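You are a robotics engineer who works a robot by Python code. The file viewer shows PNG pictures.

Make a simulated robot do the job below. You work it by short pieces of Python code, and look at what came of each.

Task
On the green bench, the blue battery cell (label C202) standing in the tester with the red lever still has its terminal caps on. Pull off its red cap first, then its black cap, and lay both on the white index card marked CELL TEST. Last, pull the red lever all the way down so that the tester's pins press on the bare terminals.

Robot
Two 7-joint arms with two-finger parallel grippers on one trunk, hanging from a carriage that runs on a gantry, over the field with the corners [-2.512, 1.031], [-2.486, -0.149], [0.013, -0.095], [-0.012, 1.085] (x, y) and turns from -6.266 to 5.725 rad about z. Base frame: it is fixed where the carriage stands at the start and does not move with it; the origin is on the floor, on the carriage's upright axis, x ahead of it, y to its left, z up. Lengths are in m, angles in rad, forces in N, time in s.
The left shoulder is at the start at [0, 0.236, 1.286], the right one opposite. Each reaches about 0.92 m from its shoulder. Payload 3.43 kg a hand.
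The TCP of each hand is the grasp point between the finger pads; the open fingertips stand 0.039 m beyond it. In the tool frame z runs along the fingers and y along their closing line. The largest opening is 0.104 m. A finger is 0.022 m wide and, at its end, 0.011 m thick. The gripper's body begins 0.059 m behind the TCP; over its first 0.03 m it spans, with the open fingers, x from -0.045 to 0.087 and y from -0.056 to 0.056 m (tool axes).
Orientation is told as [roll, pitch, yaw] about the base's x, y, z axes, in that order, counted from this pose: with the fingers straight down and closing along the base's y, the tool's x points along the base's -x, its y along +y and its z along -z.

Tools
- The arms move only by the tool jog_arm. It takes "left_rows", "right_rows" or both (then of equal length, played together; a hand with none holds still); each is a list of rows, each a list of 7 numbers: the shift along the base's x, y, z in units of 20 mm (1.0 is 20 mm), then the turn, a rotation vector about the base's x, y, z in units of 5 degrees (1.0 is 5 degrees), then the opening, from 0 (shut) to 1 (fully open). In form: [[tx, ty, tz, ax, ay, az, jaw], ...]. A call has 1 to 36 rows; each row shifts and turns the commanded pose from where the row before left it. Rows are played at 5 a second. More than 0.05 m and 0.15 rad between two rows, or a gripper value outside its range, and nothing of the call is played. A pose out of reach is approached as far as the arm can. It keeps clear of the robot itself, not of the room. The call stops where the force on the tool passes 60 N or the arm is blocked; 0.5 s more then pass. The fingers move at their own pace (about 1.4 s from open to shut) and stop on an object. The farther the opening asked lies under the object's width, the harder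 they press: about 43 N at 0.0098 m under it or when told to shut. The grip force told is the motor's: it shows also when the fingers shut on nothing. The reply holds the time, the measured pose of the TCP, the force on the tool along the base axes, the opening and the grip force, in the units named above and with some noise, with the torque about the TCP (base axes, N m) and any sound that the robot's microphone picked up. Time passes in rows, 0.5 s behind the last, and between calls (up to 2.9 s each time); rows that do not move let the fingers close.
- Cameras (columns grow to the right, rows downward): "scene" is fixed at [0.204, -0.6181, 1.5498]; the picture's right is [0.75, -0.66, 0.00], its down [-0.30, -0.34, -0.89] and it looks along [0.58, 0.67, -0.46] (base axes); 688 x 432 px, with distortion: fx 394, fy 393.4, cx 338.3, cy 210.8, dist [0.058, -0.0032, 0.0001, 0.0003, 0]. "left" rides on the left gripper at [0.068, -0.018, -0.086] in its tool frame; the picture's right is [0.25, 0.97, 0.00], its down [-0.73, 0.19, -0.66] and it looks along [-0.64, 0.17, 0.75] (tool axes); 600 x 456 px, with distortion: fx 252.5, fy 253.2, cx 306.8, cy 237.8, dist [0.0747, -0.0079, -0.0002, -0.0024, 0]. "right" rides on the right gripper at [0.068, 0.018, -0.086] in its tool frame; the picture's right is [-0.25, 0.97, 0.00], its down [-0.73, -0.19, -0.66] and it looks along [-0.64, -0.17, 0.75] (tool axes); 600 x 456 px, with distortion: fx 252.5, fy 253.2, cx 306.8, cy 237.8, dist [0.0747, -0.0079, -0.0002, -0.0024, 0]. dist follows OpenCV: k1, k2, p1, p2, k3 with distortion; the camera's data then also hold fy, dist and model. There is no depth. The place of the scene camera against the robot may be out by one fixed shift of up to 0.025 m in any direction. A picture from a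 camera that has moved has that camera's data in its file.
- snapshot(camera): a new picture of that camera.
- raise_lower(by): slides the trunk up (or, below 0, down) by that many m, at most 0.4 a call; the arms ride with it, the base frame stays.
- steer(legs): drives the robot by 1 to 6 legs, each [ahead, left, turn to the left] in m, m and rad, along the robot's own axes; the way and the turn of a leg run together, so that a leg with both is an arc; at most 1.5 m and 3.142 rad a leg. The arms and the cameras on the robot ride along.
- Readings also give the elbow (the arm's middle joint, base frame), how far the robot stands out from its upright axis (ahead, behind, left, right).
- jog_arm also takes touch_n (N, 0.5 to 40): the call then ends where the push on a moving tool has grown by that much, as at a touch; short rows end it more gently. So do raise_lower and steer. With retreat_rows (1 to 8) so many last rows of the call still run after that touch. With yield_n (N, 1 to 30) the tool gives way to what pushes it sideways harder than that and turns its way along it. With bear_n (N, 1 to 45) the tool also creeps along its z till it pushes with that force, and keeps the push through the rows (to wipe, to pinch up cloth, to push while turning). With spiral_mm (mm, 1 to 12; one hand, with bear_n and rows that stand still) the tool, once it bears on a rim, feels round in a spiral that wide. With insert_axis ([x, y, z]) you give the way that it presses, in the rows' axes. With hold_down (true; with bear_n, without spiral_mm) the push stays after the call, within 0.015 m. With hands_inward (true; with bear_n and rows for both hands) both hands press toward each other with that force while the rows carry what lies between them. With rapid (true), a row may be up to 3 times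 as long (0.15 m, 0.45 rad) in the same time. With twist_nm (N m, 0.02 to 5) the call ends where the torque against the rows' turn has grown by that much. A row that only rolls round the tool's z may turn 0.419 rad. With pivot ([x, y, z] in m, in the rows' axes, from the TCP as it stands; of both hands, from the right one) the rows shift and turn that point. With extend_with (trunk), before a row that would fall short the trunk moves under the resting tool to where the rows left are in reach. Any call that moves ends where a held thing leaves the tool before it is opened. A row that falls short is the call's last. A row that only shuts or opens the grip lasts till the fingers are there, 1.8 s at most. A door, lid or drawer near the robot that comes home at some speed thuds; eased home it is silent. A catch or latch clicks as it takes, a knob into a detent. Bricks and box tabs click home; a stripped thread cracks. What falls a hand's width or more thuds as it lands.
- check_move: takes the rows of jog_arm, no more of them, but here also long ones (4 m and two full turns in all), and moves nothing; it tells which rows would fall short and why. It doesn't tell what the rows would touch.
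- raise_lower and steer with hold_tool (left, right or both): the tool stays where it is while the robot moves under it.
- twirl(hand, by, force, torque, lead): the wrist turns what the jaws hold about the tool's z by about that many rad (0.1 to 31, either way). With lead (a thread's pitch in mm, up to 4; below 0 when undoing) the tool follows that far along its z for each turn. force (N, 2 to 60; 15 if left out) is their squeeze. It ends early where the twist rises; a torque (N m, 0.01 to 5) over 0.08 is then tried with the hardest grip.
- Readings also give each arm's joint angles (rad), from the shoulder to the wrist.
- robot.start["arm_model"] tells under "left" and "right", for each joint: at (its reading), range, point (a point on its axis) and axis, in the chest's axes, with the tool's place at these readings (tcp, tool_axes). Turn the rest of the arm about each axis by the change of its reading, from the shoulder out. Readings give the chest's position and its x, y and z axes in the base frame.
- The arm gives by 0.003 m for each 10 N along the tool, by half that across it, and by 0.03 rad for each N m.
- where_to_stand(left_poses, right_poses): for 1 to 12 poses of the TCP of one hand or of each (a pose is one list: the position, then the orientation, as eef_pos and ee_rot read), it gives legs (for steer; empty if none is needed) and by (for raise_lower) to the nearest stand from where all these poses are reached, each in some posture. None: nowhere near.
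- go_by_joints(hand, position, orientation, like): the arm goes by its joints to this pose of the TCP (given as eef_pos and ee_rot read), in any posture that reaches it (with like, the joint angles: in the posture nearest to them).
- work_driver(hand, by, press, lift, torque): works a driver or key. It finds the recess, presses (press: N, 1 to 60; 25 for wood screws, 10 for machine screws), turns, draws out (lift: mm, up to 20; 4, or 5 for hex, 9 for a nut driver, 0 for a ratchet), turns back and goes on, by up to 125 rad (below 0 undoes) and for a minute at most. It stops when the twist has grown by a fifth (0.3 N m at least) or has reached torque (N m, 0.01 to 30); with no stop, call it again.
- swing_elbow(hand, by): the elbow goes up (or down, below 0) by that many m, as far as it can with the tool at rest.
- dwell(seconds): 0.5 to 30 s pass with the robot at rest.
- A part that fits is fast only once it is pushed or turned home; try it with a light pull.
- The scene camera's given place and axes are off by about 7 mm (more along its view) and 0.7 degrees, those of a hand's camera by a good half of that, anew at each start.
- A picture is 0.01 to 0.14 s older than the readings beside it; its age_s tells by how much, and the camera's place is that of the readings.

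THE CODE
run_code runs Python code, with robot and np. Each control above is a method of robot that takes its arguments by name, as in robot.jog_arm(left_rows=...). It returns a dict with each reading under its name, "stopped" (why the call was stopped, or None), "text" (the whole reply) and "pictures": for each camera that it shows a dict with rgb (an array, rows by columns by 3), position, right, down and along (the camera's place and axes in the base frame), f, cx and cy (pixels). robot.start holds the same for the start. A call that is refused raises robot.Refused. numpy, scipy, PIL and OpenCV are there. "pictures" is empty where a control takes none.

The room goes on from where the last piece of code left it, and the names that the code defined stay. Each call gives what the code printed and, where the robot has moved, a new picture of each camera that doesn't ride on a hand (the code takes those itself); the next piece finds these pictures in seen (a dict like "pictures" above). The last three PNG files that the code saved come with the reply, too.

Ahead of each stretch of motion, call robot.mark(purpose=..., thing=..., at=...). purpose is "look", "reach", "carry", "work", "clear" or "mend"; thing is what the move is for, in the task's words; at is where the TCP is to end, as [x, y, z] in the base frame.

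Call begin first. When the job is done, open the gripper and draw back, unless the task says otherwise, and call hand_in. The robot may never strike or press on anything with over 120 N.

Request:
begin()

```text
The code runs in /workdir/runs/start0.
t: 0.0
left_eef_pos: [0.4642, 0.1076, 1.0003]
left_ee_rot: [-0.001, 0.001, 0.0]
left_contact_force: [0.1, 0.0, 1.3]
left_ft_torque: [-0.01, 0.0, 0.04]
left_grip_width: 0.104
left_finger_force: 0.1
left_joint angles: [-0.269, -0.157, 1.159, 1.058, 1.847, 2.861, 2.115]
left_elbow: [0.1257, 0.2006, 1.0707]
right_eef_pos: [0.4768, -0.2727, 1.001]
right_ee_rot: [0.001, -0.001, 0.001]
right_contact_force: [-0.3, 0.2, 0.0]
right_ft_torque: [0.02, 0.02, -0.03]
right_grip_width: 0.104
right_finger_force: 0.2
right_joint angles: [0.077, -0.173, 1.173, 1.061, 1.847, 2.861, 1.77]
right_elbow: [0.126, -0.2487, 1.0685]
trunk travel left (down, up): [-0.299, 0.341]
robot x, y, heading: [-0.0003, 0.0002, -0.005]
stands out: [0.532, 0.108, 0.323, 0.339]
chest position: [-0.0004, 0.0001, 1.2867]
chest axes: [[1.0, 0.0, 0.0], [0.0, 1.0, 0.0], [0.0, 0.0, 1.0]]
at 0 s; pictures: scene
```

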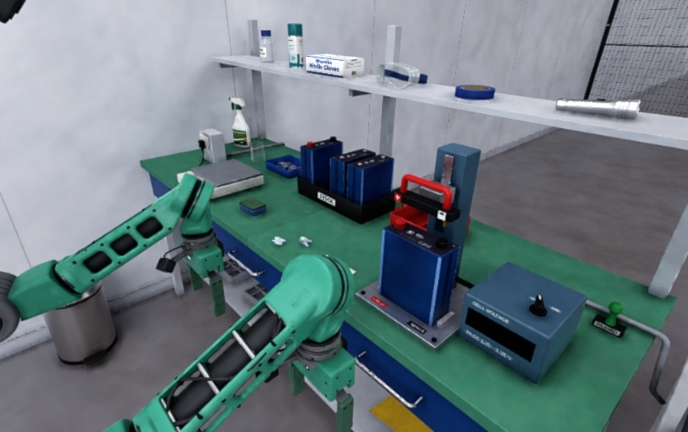

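```python
from PIL import Image
import cv2
print(robot.start.keys())
print(robot.start['arm_model'])
pics={}
for c in ['scene','left','right']:
    r=robot.snapshot(camera=c)
    p=r['pictures'][c]
    pics[c]=p
    print({k:v for k,v in p.items() if k!='rgb'})
def save(p,name,box=None,s=2):
    im=Image.fromarray(np.asarray(p['rgb']).astype(np.uint8))
    if box: im=im.crop(box)
    im=im.resize((int(im.width*s),int(im.height*s)),Image.LANCZOS)
    im.save(name)
save(pics['scene'],'s.png',(320,120,600,380),4)
save(pics['left'],'l.png')
save(pics['right'],'r.png')
```

```text
dict_keys(['stopped', 'text', 't', 'left_eef_pos', 'left_ee_rot', 'left_contact_force', 'left_ft_torque', 'left_grip_width', 'left_finger_force', 'left_joint angles', 'left_elbow', 'right_eef_pos', 'right_ee_rot', 'right_contact_force', 'right_ft_torque', 'right_grip_width', 'right_finger_force', 'right_joint angles', 'right_elbow', 'trunk travel left (down, up)', 'robot x, y, heading', 'stands out', 'chest position', 'chest axes', 'pictures', 'arm_model'])
{'left': {'at': [-0.26913, -0.15691, 1.15977, 1.05749, 1.84691, 2.8599, 2.11604], 'range': [[-1.8675, 1.8675], [-1.15192, 2.16421], [-0.45379, 1.65806], [0.03491, 2.56563], [-2.86234, 2.86234], [-2.86234, 2.86234], [-3.00197, 3.00197]], 'point': [[0.0, 0.2359, 0.1028], [0.0, 0.2359, 0.0], [-0.0244, 0.2426, -0.1597], [0.1265, 0.201, -0.2151], [0.246, 0.1681, -0.1915], [0.4639, 0.108, -0.0711], [0.4639, 0.108, -0.1411]], 'axis': [[0.0, 0.0, 1.0], [-0.2659, -0.964, 0.0], [-0.2659, -0.964, 0.0], [-0.2659, -0.964, 0.0], [-0.8508, 0.2346, -0.4702], [-0.7404, 0.4491, 0.5001], [-0.0001, 0.0, 1.0]], 'slides': [False, False, False, False, False, False, False], 'tcp': [0.4639, 0.108, -0.2856], 'tool_axes': [[-1.0, 0.0, -0.0001], [0.0, 1.0, 0.0], [0.0001, 0.0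, -1.0]]}, 'right': {'at': [0.07714, -0.17296, 1.17269, 1.06046, 1.84691, 2.8599, 1.76976], 'range': [[-1.8675, 1.8675], [-1.15192, 2.16421], [-0.45379, 1.65806], [0.03491, 2.56563], [-2.86234, 2.86234], [-2.86234, 2.86234], [-3.00197, 3.00197]], 'point': [[0.0, -0.2359, 0.1028], [0.0, -0.2359, 0.0], [-0.0277, -0.2338, -0.1593], [0.1281, -0.2458, -0.2151], [0.2518, -0.2554, -0.1916], [0.4771, -0.2728, -0.0712], [0.4771, -0.2728, -0.1412]], 'axis': [[0.0, 0.0, -1.0], [-0.0771, -0.997, 0.0], [-0.0771, -0.997, 0.0], [-0.0771, -0.997, 0.0], [0.88, -0.068, 0.4701], [0.8488, 0.1712, -0.5002], [0.0, 0.0, -1.0]], 'slides': [False, False, False, False, False, False, False], 'tcp': [0.4771, -0.2728, -0.2857], 'tool_axes': [[-1.0, 0.0, 0.0], [0.0, 1.0, 0.0], [0.0, 0.0, -1.0]]}}
{'position': array([ 0.204 , -0.6181,  1.5498]), 'right': array([ 0.7547, -0.6561,  0.    ]), 'down': array([-0.2996, -0.3446, -0.8897]), 'along': array([ 0.5837,  0.6714, -0.4566]), 'f': 394.0, 'cx': 338.3, 'cy': 210.8, 'fy': 393.4, 'dist': array([ 0.058 , -0.0032,  0.0001,  0.0003,  0.    ]), 'model': 'radial', 'age_s': 0.07}
{'position': array([0.3961, 0.0919, 1.0854]), 'right': array([-0.2532,  0.9674, -0.0022]), 'down': array([0.7291, 0.1923, 0.6568]), 'along': array([ 0.6359,  0.1648, -0.754 ]), 'f': 252.5, 'cx': 306.8, 'cy': 237.8, 'fy': 253.2, 'dist': array([ 0.0747, -0.0079, -0.0002, -0.0024,  0.    ]), 'model': 'radial', 'age_s': 0.091}
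{'position': array([ 0.4075, -0.2548,  1.087 ]), 'right': array([2.518e-01, 9.678e-01, 8.000e-04]), 'down': array([ 0.7297, -0.1904,  0.6567]), 'along': array([ 0.6358, -0.1648, -0.7542]), 'f': 252.5, 'cx': 306.8, 'cy': 237.8, 'fy': 253.2, 'dist': array([ 0.0747, -0.0079, -0.0002, -0.0024,  0.    ]), 'model': 'radial', 'age_s': 0.093}
at 0 s; pictures: s.png, l.png, r.png
```

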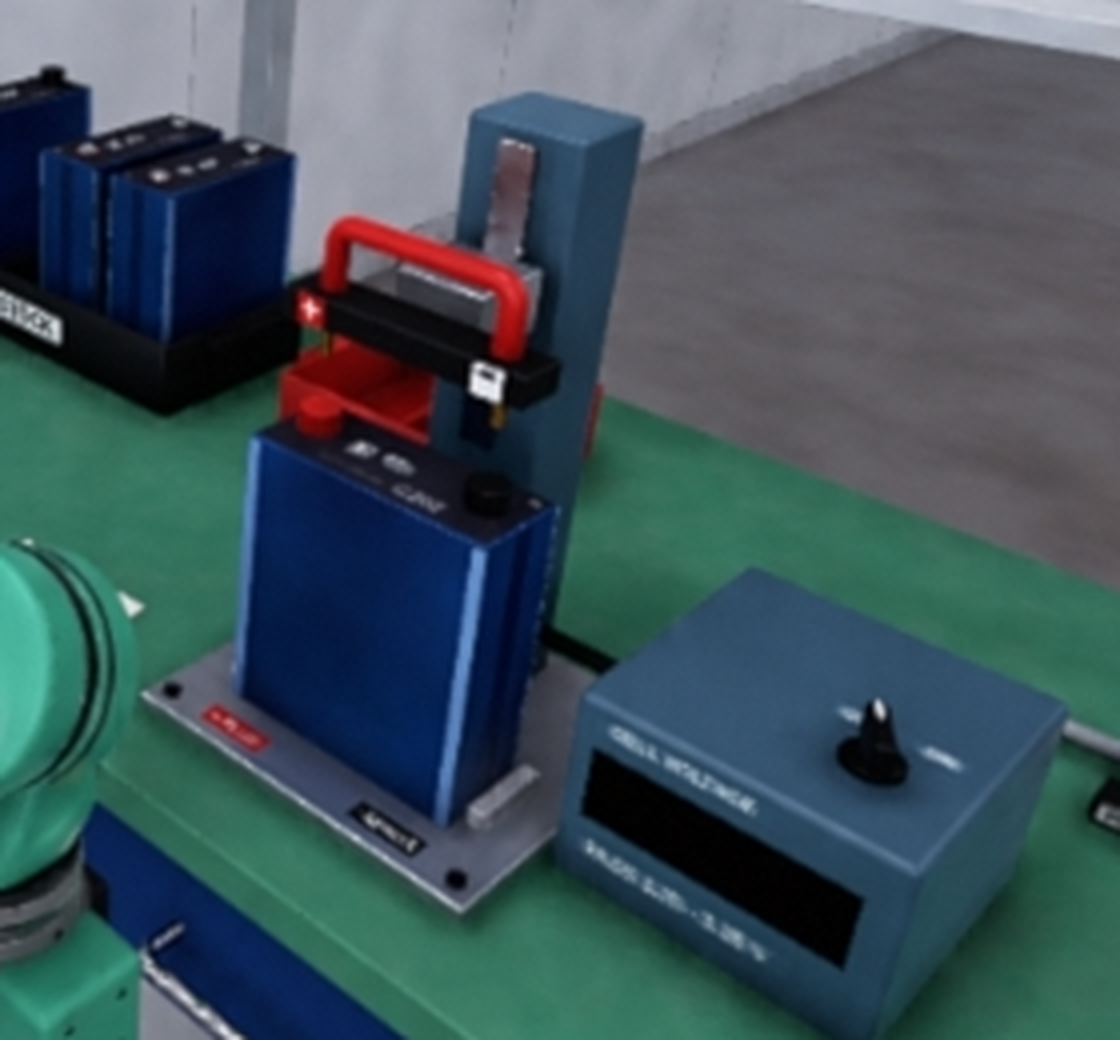

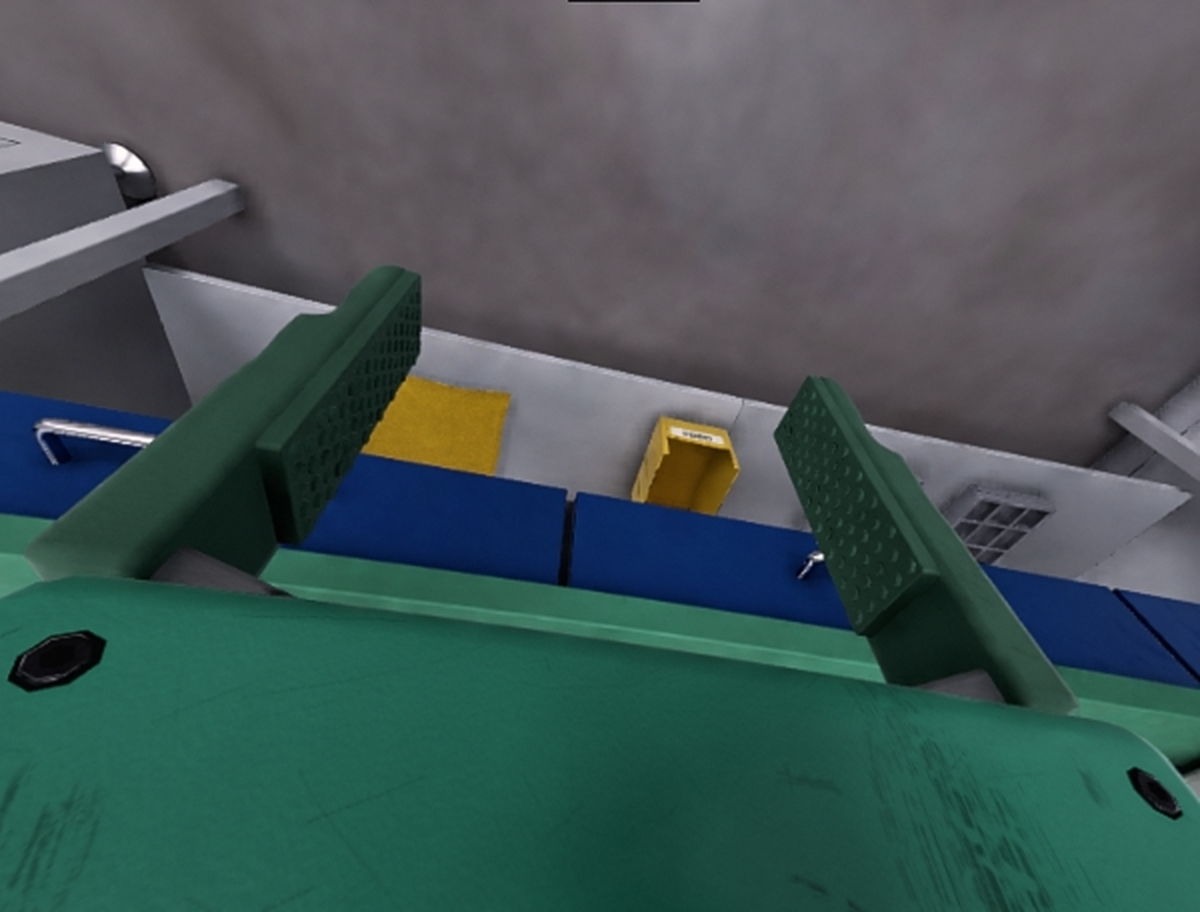

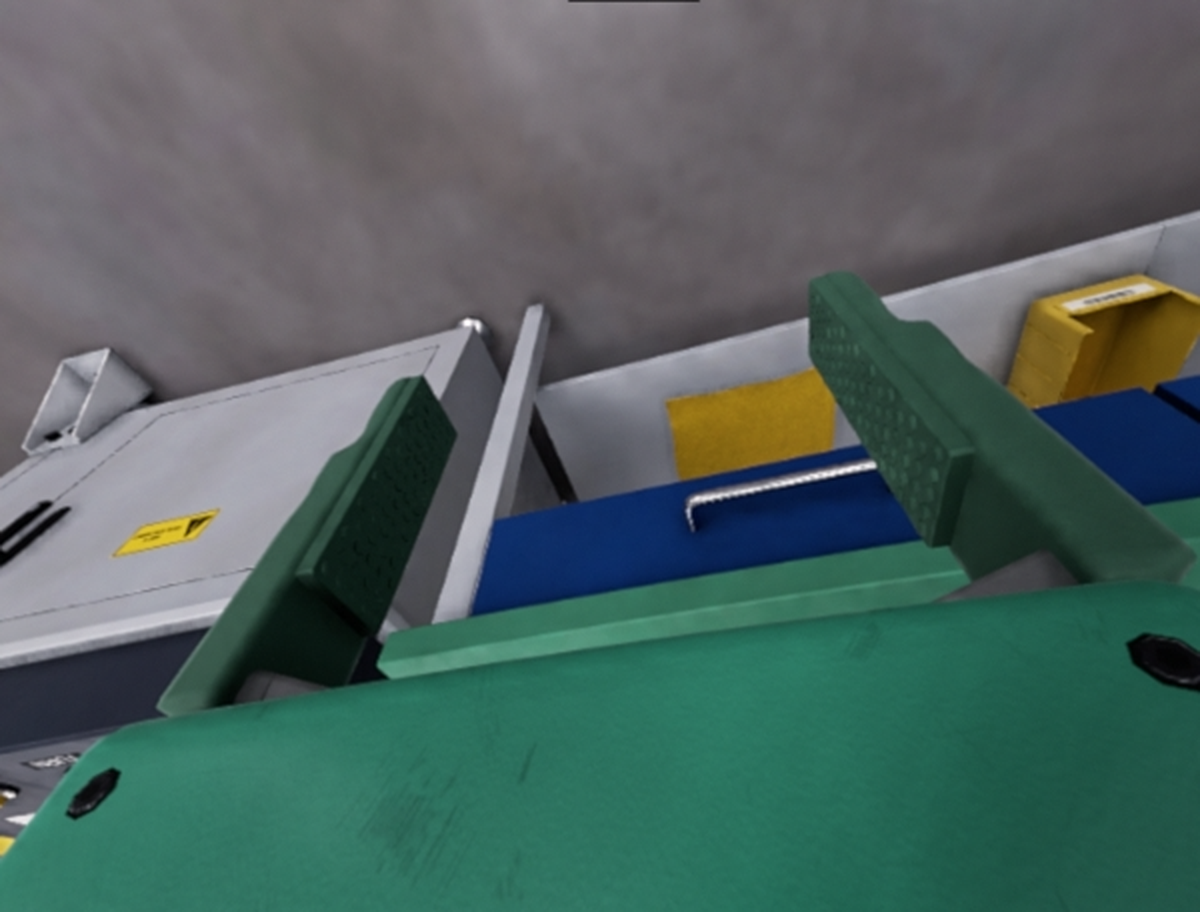

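```python
def ray(p,u,v):
    K=np.array([[p['f'],0,p['cx']],[0,p.get('fy',p['f']),p['cy']],[0,0,1]])
    xy=cv2.undistortPoints(np.array([[[u,v]]],float),K,np.array(p['dist'],float))[0,0]
    d=np.array(p['right'])*xy[0]+np.array(p['down'])*xy[1]+np.array(p['along'])
    return np.array(p['position'],float),d/np.linalg.norm(d)
def onz(p,u,v,z):
    o,d=ray(p,u,v); return o+d*(z-o[2])/d[2]
def onx(p,u,v,x):
    o,d=ray(p,u,v); return o+d*(x-o[0])/d[0]
def proj(p,X):
    X=np.atleast_2d(np.array(X,float))-np.array(p['position'])
    R=np.array([p['right'],p['down'],p['along']])
    K=np.array([[p['f'],0,p['cx']],[0,p.get('fy',p['f']),p['cy']],[0,0,1]])
    uv,_=cv2.projectPoints(X@R.T,np.zeros(3),np.zeros(3),K,np.array(p['dist'],float))
    return uv[:,0,:]
def tri(obs):
    A=np.zeros((3,3));b=np.zeros(3);rs=[]
    for p,u,v in obs:
        o,d=ray(p,u,v);M=np.eye(3)-np.outer(d,d);A+=M;b+=M@o;rs.append((o,M))
    X=np.linalg.solve(A,b)
    return X,[float(np.linalg.norm(M@(X-o))) for o,M in rs]
from PIL import ImageDraw
def grid(p,name,box,s=6,step=10,gamma=1.0,pts=None):
    a=np.asarray(p['rgb']).astype(float)/255
    im=Image.fromarray((255*a**gamma).astype(np.uint8)).crop(box)
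    im=im.resize((int(im.width*s),int(im.height*s)),Image.BICUBIC)
    d=ImageDraw.Draw(im)
    for u in range((box[0]//step+1)*step,box[2],step):
        x=(u-box[0]+.5)*s; d.line([(x,0),(x,8)],fill='yellow'); d.text((x-8,10),str(u),fill='yellow')
        for v in range((box[1]//step+1)*step,box[3],step):
            y=(v-box[1]+.5)*s; d.ellipse([x-1,y-1,x+1,y+1],fill='yellow')
    for v in range((box[1]//step+1)*step,box[3],step):
        y=(v-box[1]+.5)*s; d.line([(0,y),(8,y)],fill='yellow'); d.text((10,y-5),str(v),fill='yellow')
    if pts is not None:
        for u,v in proj(p,pts):
            x=(u-box[0]+.5)*s;y=(v-box[1]+.5)*s; d.ellipse([x-3,y-3,x+3,y+3],outline='magenta')
    im.save(name)
np.set_printoptions(precision=4,suppress=True)
# average several scene pictures to cut grain
def avg(c,n=6):
    ps=[robot.snapshot(camera=c)['pictures'][c] for _ in range(n)]
    p=dict(ps[-1]); p['rgb']=np.mean([np.asarray(q['rgb'],float) for q in ps],0)
    for k in ['position','right','down','along']: p[k]=np.mean([q[k] for q in ps],0)
    return p
S0=avg('scene');L0=avg('left');R0=avg('right')
grid(S0,'a.png',(330,130,510,290),6,gamma=.7)
grid(S0,'b.png',(330,270,530,432),6,gamma=.7)
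grid(R0,'c.png',(170,180,600,360),3,step=20,gamma=.7)
```

```text
at 0 s; pictures: a.png, b.png, c.png
```

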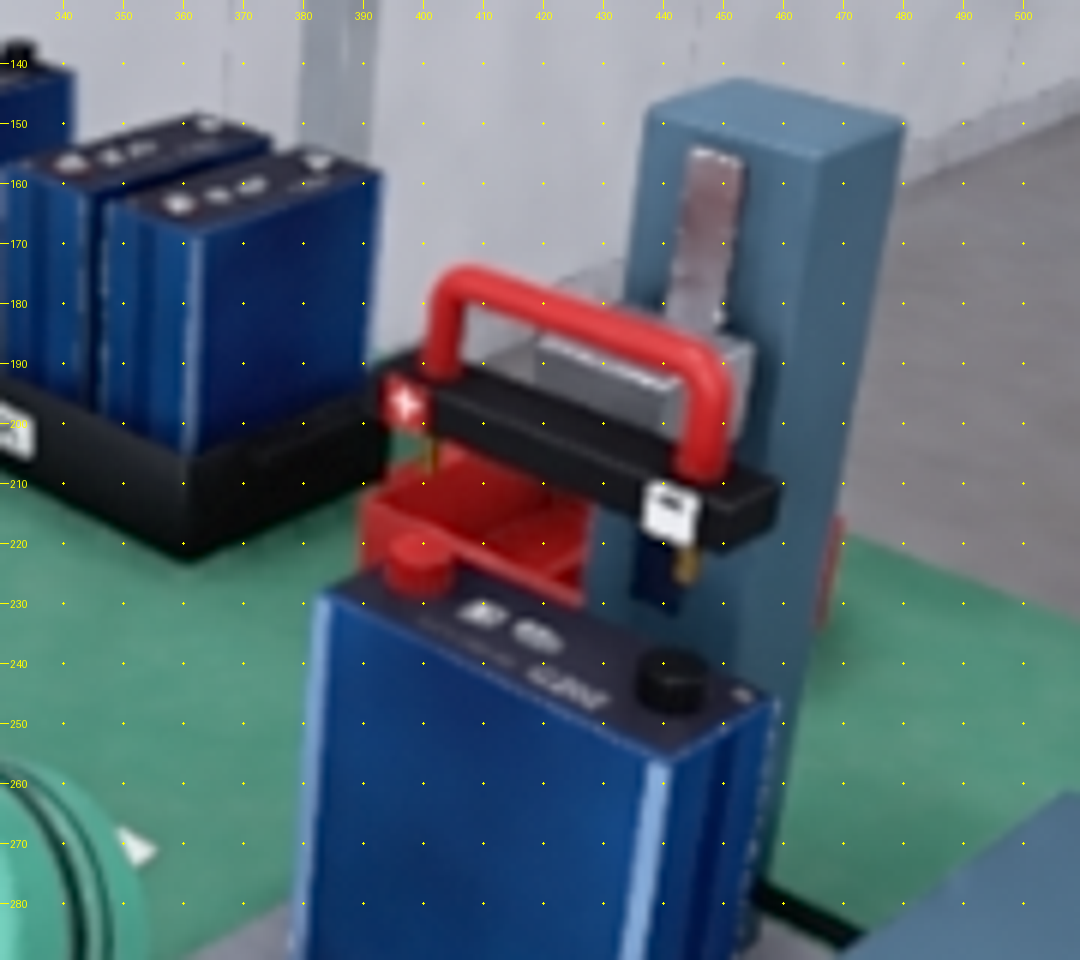

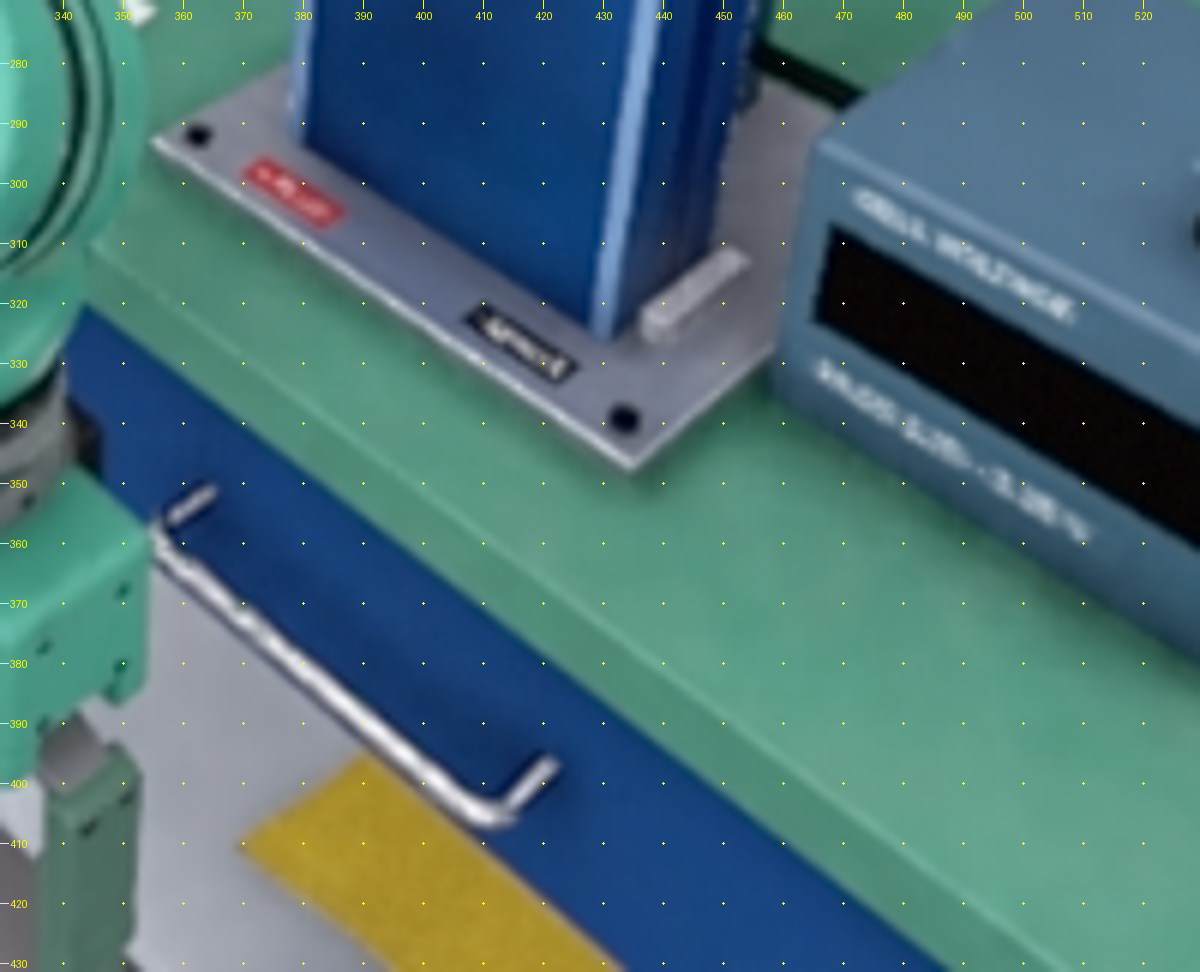

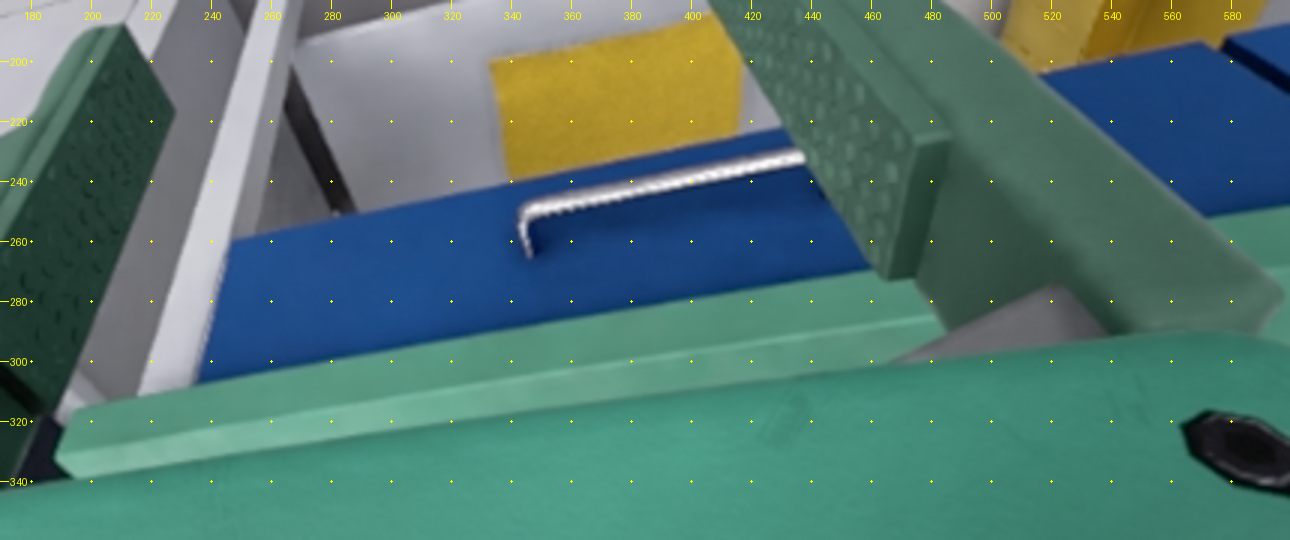

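```python
print(tri([(S0,421.5,396.8),(R0,346.5,265)]))
print(tri([(L0,27.5,231),(R0,346.5,265)]))
print(tri([(S0,369,410.5),(R0,417,183)]))
def plane(p,a,b):
    o,d1=ray(p,*a);_,d2=ray(p,*b);n=np.cross(d1,d2);n/=np.linalg.norm(n);return n,n@o
n1,c1=plane(S0,(345,310),(507,430))
n2,c2=plane(R0,(188,332),(480,285))
for y in [-.5,-.2,0.2]:
    print(y,np.linalg.solve(np.array([n1,n2,[0,1,0]]),[c1,c2,y]))
```

```text
(array([ 0.7544, -0.2742,  0.7635]), [0.007562585655888437, 0.007562585655888353])
(array([ 0.7785, -0.2712,  0.7506]), [0.00014585315796532475, 0.00014585315796544087])
(array([ 0.8367, -0.043 ,  0.4139]), [0.013258078769726522, 0.01325807876972678])
-0.5 [ 0.7385 -0.5     0.8686]
-0.2 [ 0.7288 -0.2     0.8705]
0.2 [0.7159 0.2    0.8731]
at 0 s; pictures: none, as the robot has not moved
```

```python
for h in [0.85,0.87]:
    print('h',h)
    zb=h+0.012
    for n,uv in dict(plateL=(355,293),plateR=(434.5,347),cellBL=(378.5,293),cellBR=(430,326)).items():
        print(n,onz(S0,*uv,zb))
    print('card corner',onz(S0,355.5,271,h))
    print('small things',onz(S0,279,241,h),onz(S0,305,241,h))
    BL=onz(S0,378.5,293,zb);BR=onz(S0,430,326,zb)
    TL=onx(S0,383,228.5,BL[0]);TR=onx(S0,439.5,256,BR[0]);print(TL,TR)
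    zt=(TL[2]+TR[2])/2
    print('back right',onz(S0,459,246,zt))
    rc=onz(S0,399,225.5,zt);bc=onz(S0,441,245.5,zt);print('caps',rc,bc)
    print('cap tops',onx(S0,399.5,221,rc[0]),onx(S0,441.5,240.5,bc[0]))
    print('pins',onx(S0,401,208,rc[0]),onx(S0,443.7,226.5,bc[0]))
    print('handle',onx(S0,406,176,rc[0]),onx(S0,447,189,bc[0]))
    print('meter',onz(S0,458,335,h))
```

```text
h 0.85
plateL [ 0.7966 -0.0054  0.862 ]
plateR [ 0.8032 -0.2615  0.862 ]
cellBL [ 0.8448 -0.0471  0.862 ]
cellBR [ 0.8493 -0.2142  0.862 ]
card corner [0.8781 0.0789 0.85  ]
small things [0.8005 0.3735 0.85  ] [0.8666 0.3157 0.85  ]
[ 0.8448 -0.0498  1.0645] [ 0.8493 -0.2145  1.0644]
back right [ 0.9168 -0.2186  1.0645]
caps [ 0.8863 -0.0656  1.0645] [ 0.8876 -0.1907  1.0645]
cap tops [ 0.8863 -0.066   1.0776] [ 0.8876 -0.1902  1.0777]
pins [ 0.8863 -0.0674  1.1145] [ 0.8876 -0.1909  1.1146]
handle [ 0.8863 -0.0744  1.201 ] [ 0.8876 -0.1861  1.2048]
meter [ 0.8871 -0.2687  0.85  ]
h 0.87
plateL [ 0.7794 -0.0233  0.882 ]
plateR [ 0.7858 -0.2719  0.882 ]
cellBL [ 0.8262 -0.0637  0.882 ]
cellBR [ 0.8306 -0.226   0.882 ]
card corner [0.8589 0.059  0.87  ]
small things [0.7834 0.3451 0.87  ] [0.8477 0.2891 0.87  ]
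[ 0.8262 -0.0663  1.0787] [ 0.8306 -0.2262  1.0785]
back right [ 0.8961 -0.2302  1.0786]
caps [ 0.8665 -0.0816  1.0786] [ 0.8677 -0.2031  1.0786]
cap tops [ 0.8665 -0.0821  1.0913] [ 0.8677 -0.2027  1.0914]
pins [ 0.8665 -0.0834  1.1271] [ 0.8677 -0.2033  1.1273]
handle [ 0.8665 -0.0902  1.2111] [ 0.8677 -0.1987  1.2148]
meter [ 0.8676 -0.2787  0.87  ]
at 0 s; pictures: none, as the robot has not moved
```

```python
from scipy.spatial.transform import Rotation as Rot, Slerp
from scipy.optimize import least_squares
R00=np.diag([-1.,1,-1])
def rpy2R(r): return Rot.from_euler('xyz',r).as_matrix()@R00
def R2rpy(R): return Rot.from_matrix(R@R00.T).as_euler('xyz')
def toolR(tilt,yaw=0,roll=0):
    # tilt: degrees below horizontal; roll about the tool z (0: camera under the hand, 180: camera on top)
    return Rot.from_euler('z',yaw,degrees=True).as_matrix()@Rot.from_euler('y',-(90-tilt),degrees=True).as_matrix()@R00@Rot.from_euler('z',roll,degrees=True).as_matrix()
AM=robot.start['arm_model']
def fk(h,q,chest=(0,0,1.2867),head=0,allp=False):
    m=AM[h];R=np.eye(3);t=np.zeros(3);pts=[]
    for i in range(7):
        a=np.array(m['axis'][i]);a=a/np.linalg.norm(a);p=np.array(m['point'][i])
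        pts.append(R@p+t)
        Ri=Rot.from_rotvec(a*(q[i]-m['at'][i])).as_matrix()
        t=R@(p-Ri@p)+t;R=R@Ri
    C=Rot.from_euler('z',head).as_matrix()
    P=C@(R@np.array(m['tcp'])+t)+chest;RR=C@R@np.array(m['tool_axes']).T
    if allp: return P,RR,[C@x+chest for x in pts]
    return P,RR
def ik(h,P,R,q0,chest=(0,0,1.2867),head=0):
    rg=np.array(AM[h]['range']);q0=np.clip(q0,rg[:,0]+1e-3,rg[:,1]-1e-3)
    def f(q):
        p,r=fk(h,q,chest,head);return np.r_[p-P,0.3*Rot.from_matrix(r@R.T).as_rotvec(),0.002*(q-q0)]
    s=least_squares(f,q0,bounds=(rg[:,0],rg[:,1]));return s.x,np.linalg.norm(s.fun[:6])
q0=np.array(AM['right']['at'])
tg=dict(red=[0.853,-0.074,1.10],black=[0.853,-0.197,1.10],card=[0.80,0.14,0.89])
for chest,head in [((0,0,1.2867),0),((0,0.12,1.2867),0.5),((0,0.1,1.2),0.5),((0,0.1,1.2),0.7)]:
  print(chest,head)
  for roll in [0,180]:
    for n,P in tg.items():
        qs=q0.copy()
        if roll: qs[6]-=np.pi
        q,e=ik('right',np.array(P),toolR(32,0,roll),qs,chest,head)
        print(' ',roll,n,q.round(2),round(e,4))
for roll in [0,180]:
    ps=[list(P)+list(R2rpy(toolR(32,0,roll))) for P in tg.values()]
    print(robot.where_to_stand(right_poses=ps)['text'])
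    print(robot.where_to_stand(left_poses=ps)['text'])
grid(S0,'a.png',(130,160,380,432),4,step=20,gamma=.7)
```

```text
(0, 0, 1.2867) 0
  0 red [-0.2   1.18 -0.22  0.87  2.76  0.99  3.  ] 0.0352
  0 black [-0.06  0.95  0.27  0.56  2.83  0.9   2.99] 0.0001
  0 card [-0.41  1.   -0.23  0.77  2.86  0.75  3.  ] 0.1449
  180 red [-0.24  1.14  0.1   0.47  2.62  0.85  0.14] 0.0002
  180 black [-0.06  0.95  0.27  0.56  2.83  0.9  -0.16] 0.0001
  180 card [-0.53  1.19 -0.23  0.33  2.07  0.57  1.01] 0.0672
(0, 0.12, 1.2867) 0.5
  0 red [0.48 0.3  0.72 1.02 2.79 1.2  2.84] 0.0001
  0 black [ 0.67  0.76 -0.2   1.58  2.86  1.36  2.62] 0.0167
  0 card [ 0.2   0.53 -0.22  1.44  2.8   0.94  3.  ] 0.0766
  180 red [ 0.48  0.3   0.72  1.02  2.79  1.2  -0.31] 0.0001
  180 black [ 0.67  0.76 -0.2   1.58  2.86  1.36 -0.52] 0.0167
  180 card [0.08 0.26 0.45 0.88 2.36 0.82 0.47] 0.0001
(0, 0.1, 1.2) 0.5
  0 red [0.44 0.42 0.76 1.01 2.69 1.39 2.8 ] 0.0001
  0 black [0.66 0.58 0.43 1.22 2.86 1.46 2.59] 0.0003
  0 card [ 0.13  0.61 -0.22  1.57  2.58  1.24  3.  ] 0.0645
  180 red [ 0.44  0.42  0.76  1.01  2.69  1.39 -0.34] 0.0001
  180 black [ 0.66  0.58  0.43  1.22  2.86  1.46 -0.55] 0.0003
  180 card [0.04 0.26 0.57 0.95 2.36 1.03 0.31] 0.0001
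(0, 0.1, 1.2) 0.7
  0 red [0.69 0.26 0.84 1.15 2.7  1.47 2.73] 0.0
  0 black [0.92 0.56 0.27 1.49 2.86 1.59 2.51] 0.0005
  0 card [ 0.33  0.48 -0.22  1.75  2.54  1.3   3.  ] 0.0535
  180 red [ 0.69  0.26  0.84  1.15  2.7   1.47 -0.42] 0.0
  180 black [ 0.92  0.56  0.27  1.49  2.86  1.59 -0.63] 0.0005
  180 card [0.26 0.05 0.66 1.13 2.38 1.09 0.25] 0.0001
legs: [[0.0097, 0.0671, 0.0], [0.0, 0.0, 0.524]]
by: -0.2
legs: [[0.0, 0.0, -1.047]]
by: 0.0
legs: [[0.0097, 0.0671, 0.0], [0.0, 0.0, 0.524]]
by: -0.2
legs: [[0.0, 0.0, -1.047]]
by: 0.0
at 0 s; pictures: scene, a.png
```

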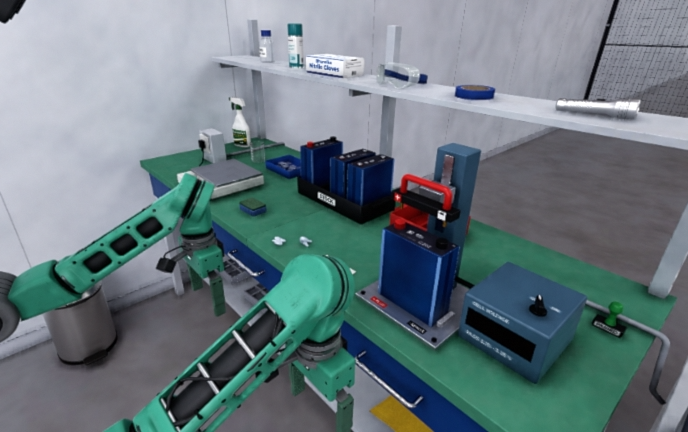

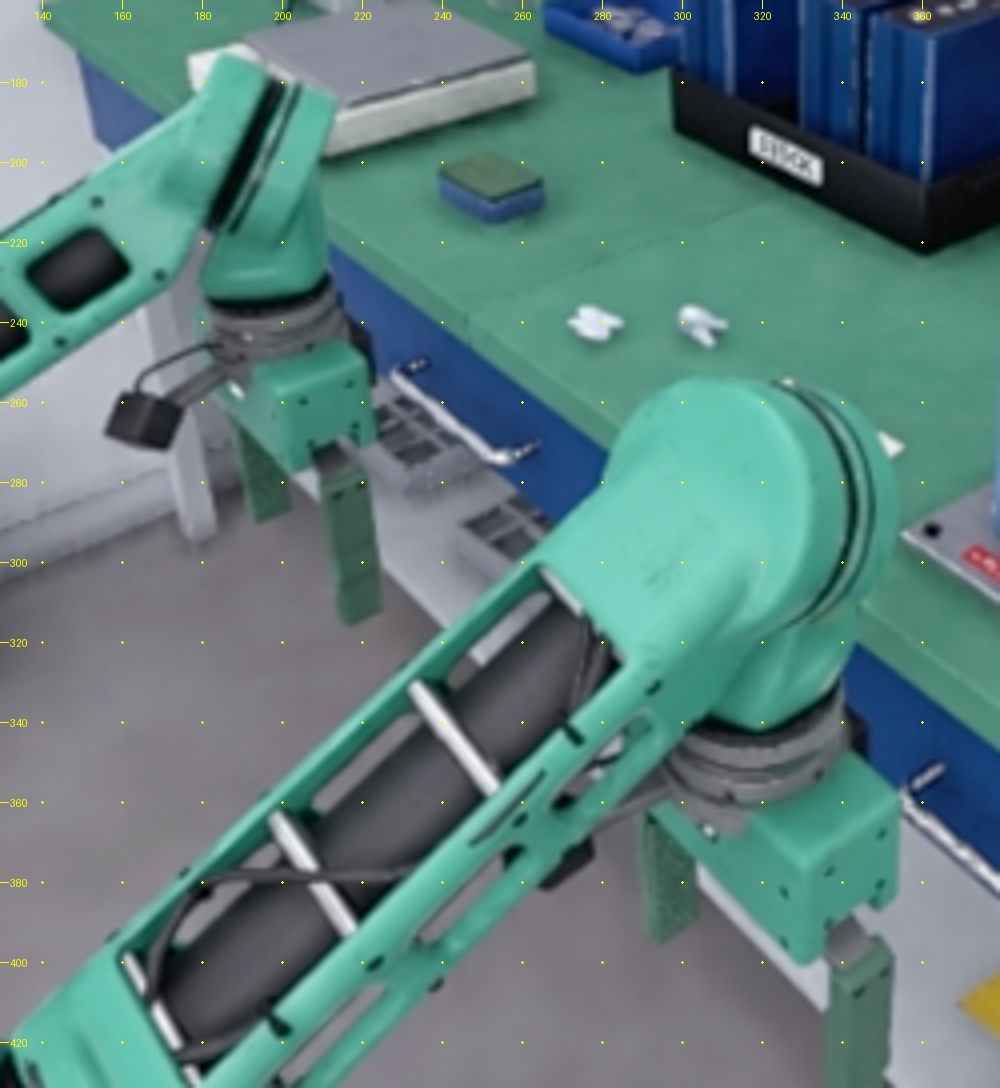

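```python
print(onz(S0,355.5,271,.86),onz(S0,326.5,254.5,.86))
tg=dict(red=([0.853,-0.074,1.10],toolR(32,0,180)),black=([0.853,-0.197,1.10],toolR(32,0,180)),
 preblack=([0.75,-0.197,1.16],toolR(32,0,180)),
 card=([0.81,0.15,0.89],toolR(32,15,180)),lever=([0.86,-0.135,1.21],toolR(10,0,90)),lever2=([0.86,-0.135,1.15],toolR(10,0,270)))
for chest,head in [((0,0,1.2867),0.5),((0,0,1.2867),0.6),((0,0.05,1.2867),0.45),((0,0.0,1.2),0.5)]:
  print(chest,head)
  for n,(P,R) in tg.items():
        qs=q0.copy(); qs[6]-=np.pi
        q,e=ik('right',np.array(P),R,qs,chest,head)
        print(' ',n,q.round(2),round(e,4),fk('right',q,chest,head,True)[2][3])
```

```text
[0.8685 0.0689 0.86  ] [0.8596 0.1927 0.86  ]
(0, 0, 1.2867) 0.5
  red [ 0.27  0.37  0.67  0.97  2.58  1.2  -0.08] 0.0001 [ 0.3243 -0.1567  1.0867]
  black [ 0.48  0.3   0.72  1.02  2.79  1.2  -0.31] 0.0001 [ 0.3176 -0.2033  1.0786]
  preblack [ 0.48 -0.01  0.9   1.4   2.68  1.53 -0.43] 0.0001 [ 0.2611 -0.2037  1.0525]
  card [-0.04  0.58  0.26  0.65  2.52  0.63  0.39] 0.0001 [ 0.3142 -0.0874  1.0713]
  lever [ 0.37  0.25  0.82  1.05  2.72  0.85 -1.62] 0.0001 [ 0.3103 -0.1805  1.0842]
  lever2 [0.37 0.25 0.61 1.17 2.73 0.76 1.57] 0.0001 [ 0.2981 -0.1821  1.053 ]
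(0, 0, 1.2867) 0.6
  red [ 0.38  0.27  0.72  1.05  2.58  1.24 -0.12] 0.0001 [ 0.3278 -0.151   1.0742]
  black [ 0.6   0.21  0.76  1.09  2.8   1.24 -0.35] 0.0001 [ 0.3217 -0.1955  1.0682]
  preblack [ 0.61 -0.07  0.91  1.48  2.69  1.56 -0.46] 0.0001 [ 0.2666 -0.1954  1.045 ]
  card [0.06 0.42 0.37 0.75 2.54 0.68 0.33] 0.0001 [ 0.3115 -0.0888  1.0519]
  lever [ 0.48  0.16  0.85  1.13  2.74  0.88 -1.66] 0.0001 [ 0.3148 -0.1736  1.0734]
  lever2 [0.48 0.16 0.65 1.25 2.76 0.78 1.53] 0.0001 [ 0.3011 -0.1752  1.0432]
(0, 0.05, 1.2867) 0.45
  red [ 0.3   0.38  0.67  0.96  2.66  1.18 -0.16] 0.0001 [ 0.3183 -0.1288  1.0879]
  black [ 0.51  0.42  0.51  1.12  2.86  1.22 -0.4 ] 0.0002 [ 0.3206 -0.1756  1.0726]
  preblack [ 0.52  0.03  0.9   1.35  2.77  1.51 -0.5 ] 0.0001 [ 0.2583 -0.174   1.0576]
  card [-0.01  0.49  0.33  0.7   2.65  0.63  0.24] 0.0001 [ 0.2995 -0.0641  1.0611]
  lever [ 0.4   0.28  0.79  1.04  2.85  0.83 -1.72] 0.0001 [ 0.3068 -0.1521  1.0861]
  lever2 [0.4  0.31 0.51 1.22 2.86 0.75 1.45] 0.0003 [ 0.2963 -0.1526  1.0506]
(0, 0.0, 1.2) 0.5
  red [ 0.27  0.49  0.71  0.96  2.53  1.39 -0.18] 0.0001 [ 0.3469 -0.1513  1.0342]
  black [ 0.48  0.42  0.76  1.01  2.73  1.39 -0.38] 0.0001 [ 0.3427 -0.2029  1.0256]
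  preblack [ 0.48  0.17  0.96  1.34  2.59  1.74 -0.52] 0.0 [ 0.3021 -0.2028  1.0045]
  card [-0.04  0.49  0.44  0.77  2.57  0.86  0.18] 0.0001 [ 0.3091 -0.0904  0.9908]
  lever [ 0.37  0.39  0.85  1.02  2.69  1.03 -1.71] 0.0001 [ 0.3383 -0.1767  1.0349]
  lever2 [0.37 0.35 0.68 1.17 2.71 0.95 1.47] 0.0001 [ 0.3246 -0.1786  0.9969]
at 0 s; pictures: none, as the robot has not moved
```

```python
robot.mark(purpose='reach',thing='red cap',at=[0.853,-0.074,1.10])
r=robot.steer(legs=[[0,0,0.52]])
print(r['text'])
last=r
```

```text
t: 1.7
left_eef_pos: [0.3487, 0.3258, 0.9999]
left_ee_rot: [-0.002, -0.001, 0.519]
left_contact_force: [-0.2, 0.4, 0.1]
left_ft_torque: [-0.03, 0.0, 0.01]
left_grip_width: 0.104
left_finger_force: 0.1
left_joint angles: [-0.269, -0.157, 1.159, 1.061, 1.85, 2.859, 2.117]
left_elbow: [0.0104, 0.2343, 1.0679]
right_eef_pos: [0.5489, 0.0011, 0.9995]
right_ee_rot: [-0.001, 0.002, 0.52]
right_contact_force: [-0.2, 0.2, 0.0]
right_ft_torque: [-0.05, -0.03, 0.0]
right_grip_width: 0.104
right_finger_force: 0.0
right_joint angles: [0.077, -0.173, 1.175, 1.058, 1.845, 2.861, 1.77]
right_elbow: [0.2322, -0.1501, 1.0725]
trunk travel left (down, up): [-0.299, 0.341]
robot x, y, heading: [-0.0028, 0.002, 0.52]
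stands out: [0.533, 0.108, 0.324, 0.338]
chest position: [-0.0006, 0.0006, 1.2867]
chest axes: [[0.8679, 0.4967, 0.0001], [-0.4967, 0.8679, 0.0005], [0.0002, -0.0005, 1.0]]
at 2 s; pictures: scene
```

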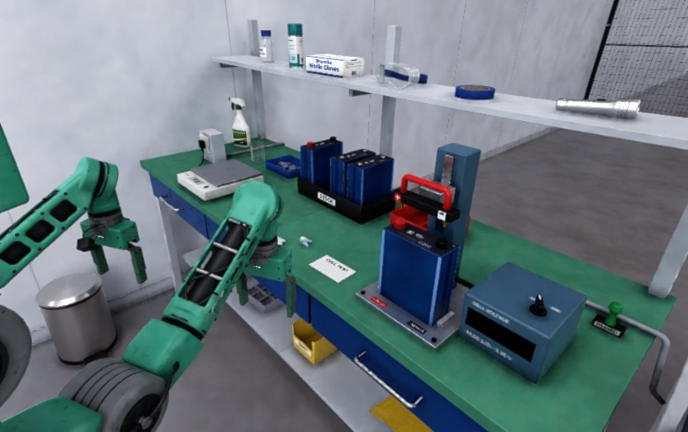

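```python
S1=avg('scene');R1=avg('right')
grid(S1,'a.png',(225,225,385,330),7,gamma=.9)
def state(r=None,h='right'):
    r=r or last
    return np.array(r[h+'_eef_pos'],float),rpy2R(r[h+'_ee_rot'])
def rows_from(P0,R0,poses):
    rows=[]
    for P,R,w in poses:
        dv=Rot.from_matrix(R@R0.T).as_rotvec()
        rows.append([float(x) for x in np.r_[(P-P0)/0.02,np.degrees(dv)/5,min(1,max(0,w/0.104))]])
        P0,R0=P,R
    return rows
def lim(rows):
    a=np.array(rows);return len(a),np.linalg.norm(a[:,:3],axis=1).max()*.02,np.radians(np.linalg.norm(a[:,3:6],axis=1).max()*5)
ease=lambda s:0.3*s+0.7*(3*s*s-2*s**3)
P0,Rc=state();qa=np.array(last['right_joint angles']);chest=np.array(last['chest position']);head=0.52
TILT=30
Ppre=np.array([0.74,-0.074,1.15]);Rg=toolR(TILT,0,180)
qs=qa.copy();qs[6]-=2;qb,e=ik('right',Ppre,Rg,qs,chest,head);print(qb,e)
N=24;poses=[]
for i in range(1,N+1):
    s=ease(i/N);P,R=fk('right',qa+(qb-qa)*s,chest,head)
    if i==N:P,R=Ppre,Rg
    poses.append((P,R,0.104+(0.052-0.104)*min(1,i/12)))
    if i%3==0:print(P,R[:,2],R[:,0])
rows=rows_from(P0,Rc,poses);print(lim(rows))
print(robot.check_move(right_rows=rows)['text'])
```

```text
[ 0.2308 -0.0691  0.959   1.351   2.4583  1.4508 -0.1776] 4.318574582428644e-05
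[ 0.5613 -0.0089  1.0045] [ 0.0516 -0.023  -0.9984] [-0.7602 -0.6492 -0.0243]
[ 0.5839 -0.0239  1.0119] [ 0.1495 -0.053  -0.9873] [-0.5148 -0.8567 -0.032 ]
[ 0.615  -0.0399  1.0251] [ 0.2865 -0.0755 -0.9551] [-0.1436 -0.989   0.0351]
[ 0.6504 -0.0534  1.0457] [ 0.4459 -0.0801 -0.8915] [ 0.2474 -0.9462  0.2088]
[ 0.6846 -0.0629  1.0732] [ 0.6028 -0.0661 -0.7952] [ 0.5165 -0.7273  0.4519]
[ 0.7123 -0.0688  1.1042] [ 0.7327 -0.0409 -0.6793] [ 0.602  -0.4264  0.6751]
[ 0.7309 -0.0723  1.1323] [ 0.8214 -0.0158 -0.5702] [ 0.561  -0.158   0.8126]
[ 0.74  -0.074  1.15 ] [ 0.866  0.    -0.5  ] [0.5   0.    0.866]
(24, np.float64(0.015037259224814078), np.float64(0.1570973325523667))
every row is in reach
at 2 s; pictures: scene, a.png
```

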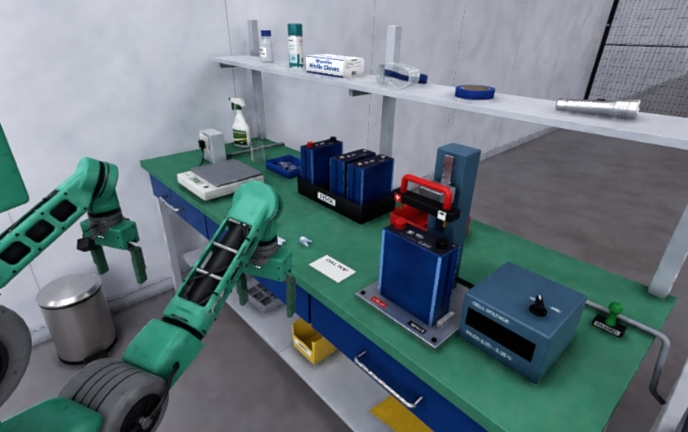

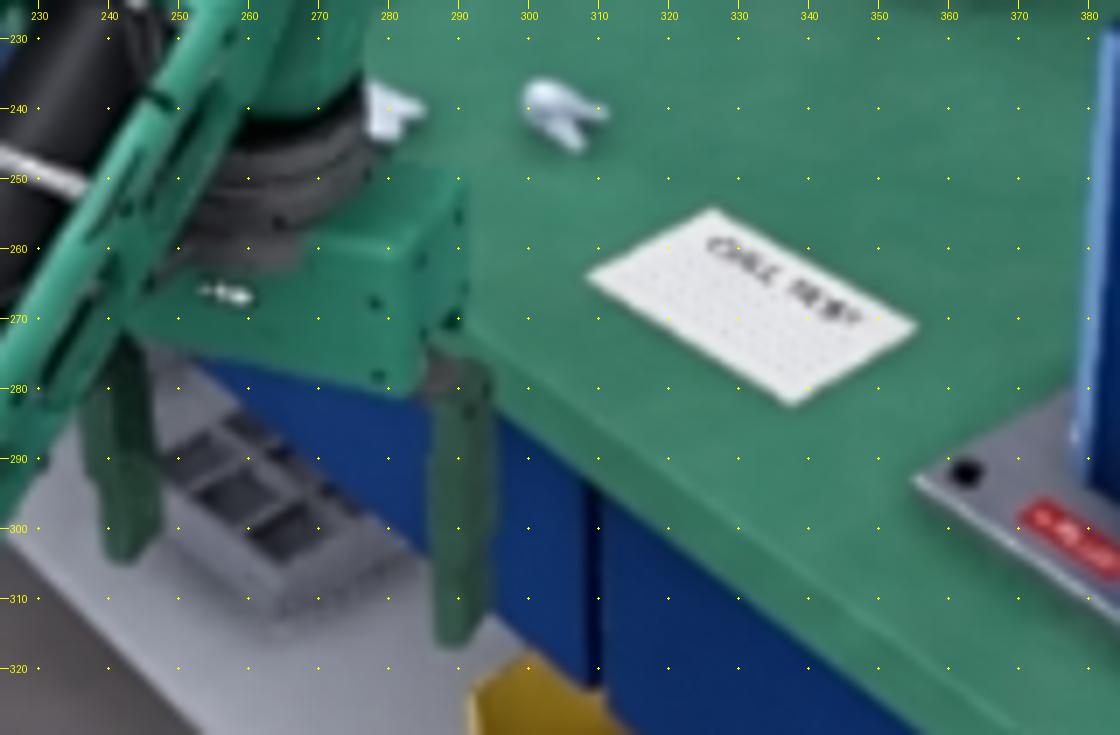

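```python
cardpx=[(308,264),(326.3,254),(355.8,271),(337.7,282.5)]
cc=np.array([onz(S1,*uv,.86) for uv in cardpx]);print(cc,np.linalg.norm(cc-np.roll(cc,1,0),axis=1))
N=26;poses=[]
for i in range(1,N+1):
    s=ease(i/N);P,R=fk('right',qa+(qb-qa)*s,chest,head)
    if i==N:P,R=Ppre,Rg
    poses.append((P,R,0.104+(0.052-0.104)*min(1,i/12)))
rows=rows_from(P0,Rc,poses);print(lim(rows))
last=robot.jog_arm(right_rows=rows)
def show(r):
    print('stopped',r['stopped'])
    for l in r['text'].splitlines():
        if not l.startswith(('left_','stands','chest axes','trunk')):print(l)
show(last)
S2=avg('scene');R2=avg('right')
def up(p,name,s=2,gamma=.8):
    a=np.asarray(p['rgb']).astype(float)/255
    im=Image.fromarray((255*a**gamma).astype(np.uint8)).rotate(0)
    im.resize((im.width*s,im.height*s),Image.BICUBIC).save(name)
grid(R2,'r.png',(0,0,600,456),2,step=50,gamma=.8)
```

```text
[[0.7844 0.1895 0.86  ]
 [0.861  0.1953 0.86  ]
 [0.8692 0.0683 0.86  ]
 [0.793  0.062  0.86  ]] [0.1278 0.0768 0.1273 0.0765]
(26, np.float64(0.013885698351015267), np.float64(0.14502135847068623))
stopped None
t: 7.3
right_eef_pos: [0.7409, -0.0744, 1.1518]
right_ee_rot: [-0.003, 1.046, 3.136]
right_contact_force: [0.1, 0.5, 0.2]
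right_ft_torque: [0.01, -0.02, -0.03]
right_grip_width: 0.0519
right_finger_force: 0.0
right_joint angles: [0.229, -0.168, 1.147, 1.211, 2.473, 1.391, -0.136]
right_elbow: [0.2378, -0.1667, 1.0737]
right joints allow a turn about the tool's z of: [3.142, -2.967]
robot x, y, heading: [-0.0028, 0.002, 0.52]
chest position: [0.0006, 0.0001, 1.2888]
at 7 s; pictures: scene, r.png
```

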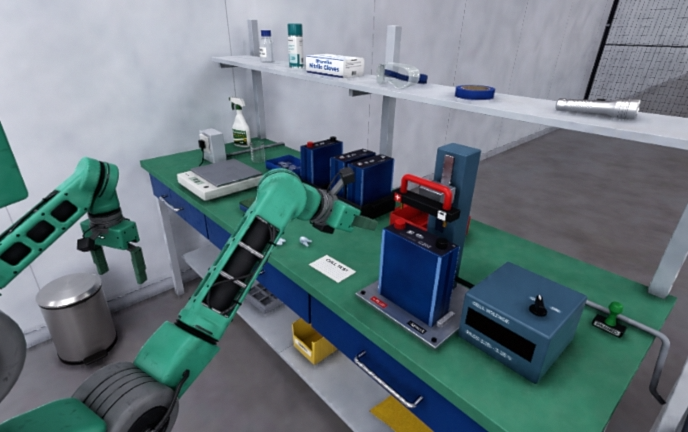

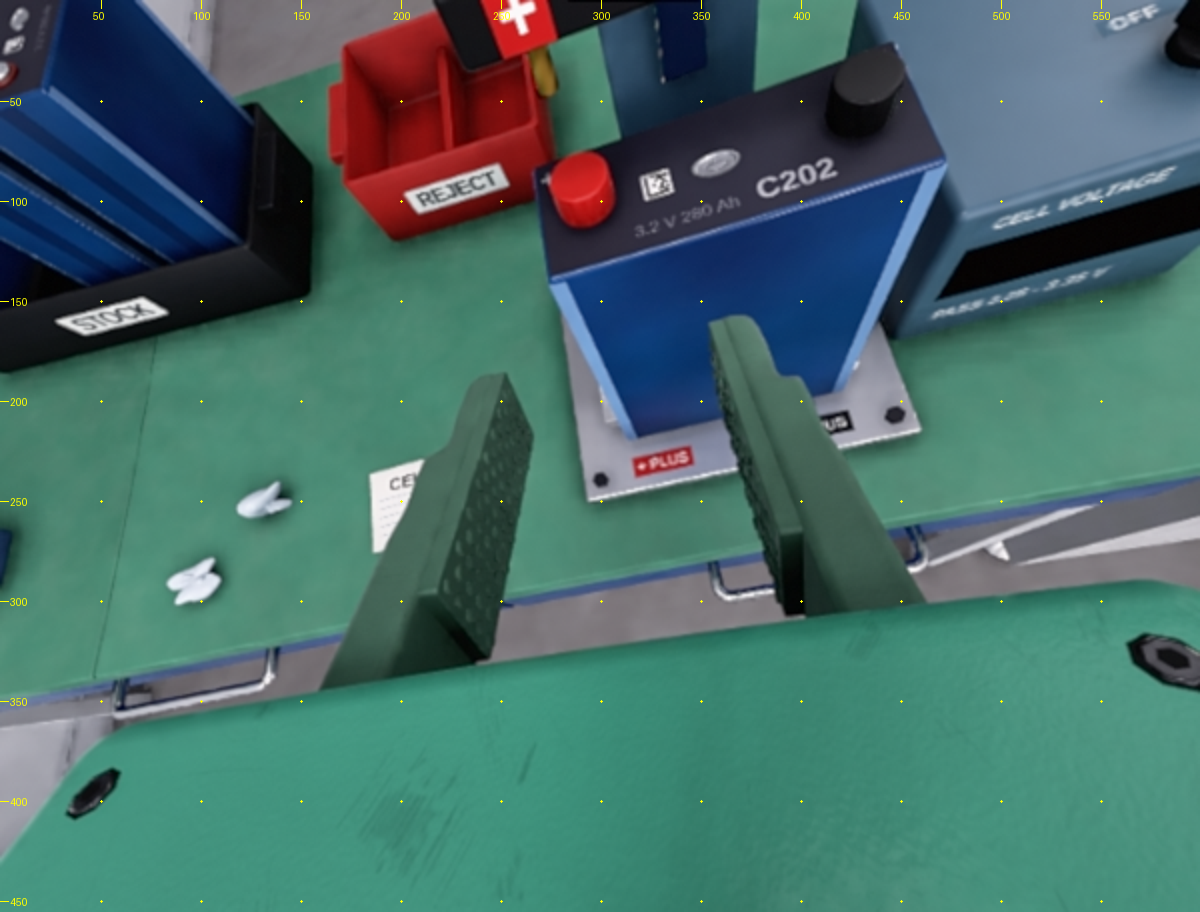

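```python
last2=last
grid(R2,'a.png',(230,10,370,150),8,step=10,gamma=.7)
grid(R2,'b.png',(380,10,490,110),9,step=10,gamma=.6)
grid(R2,'c.png',(170,140,470,340),4,step=10,gamma=.7)
```

```text
at 7 s; pictures: a.png, b.png, c.png
```

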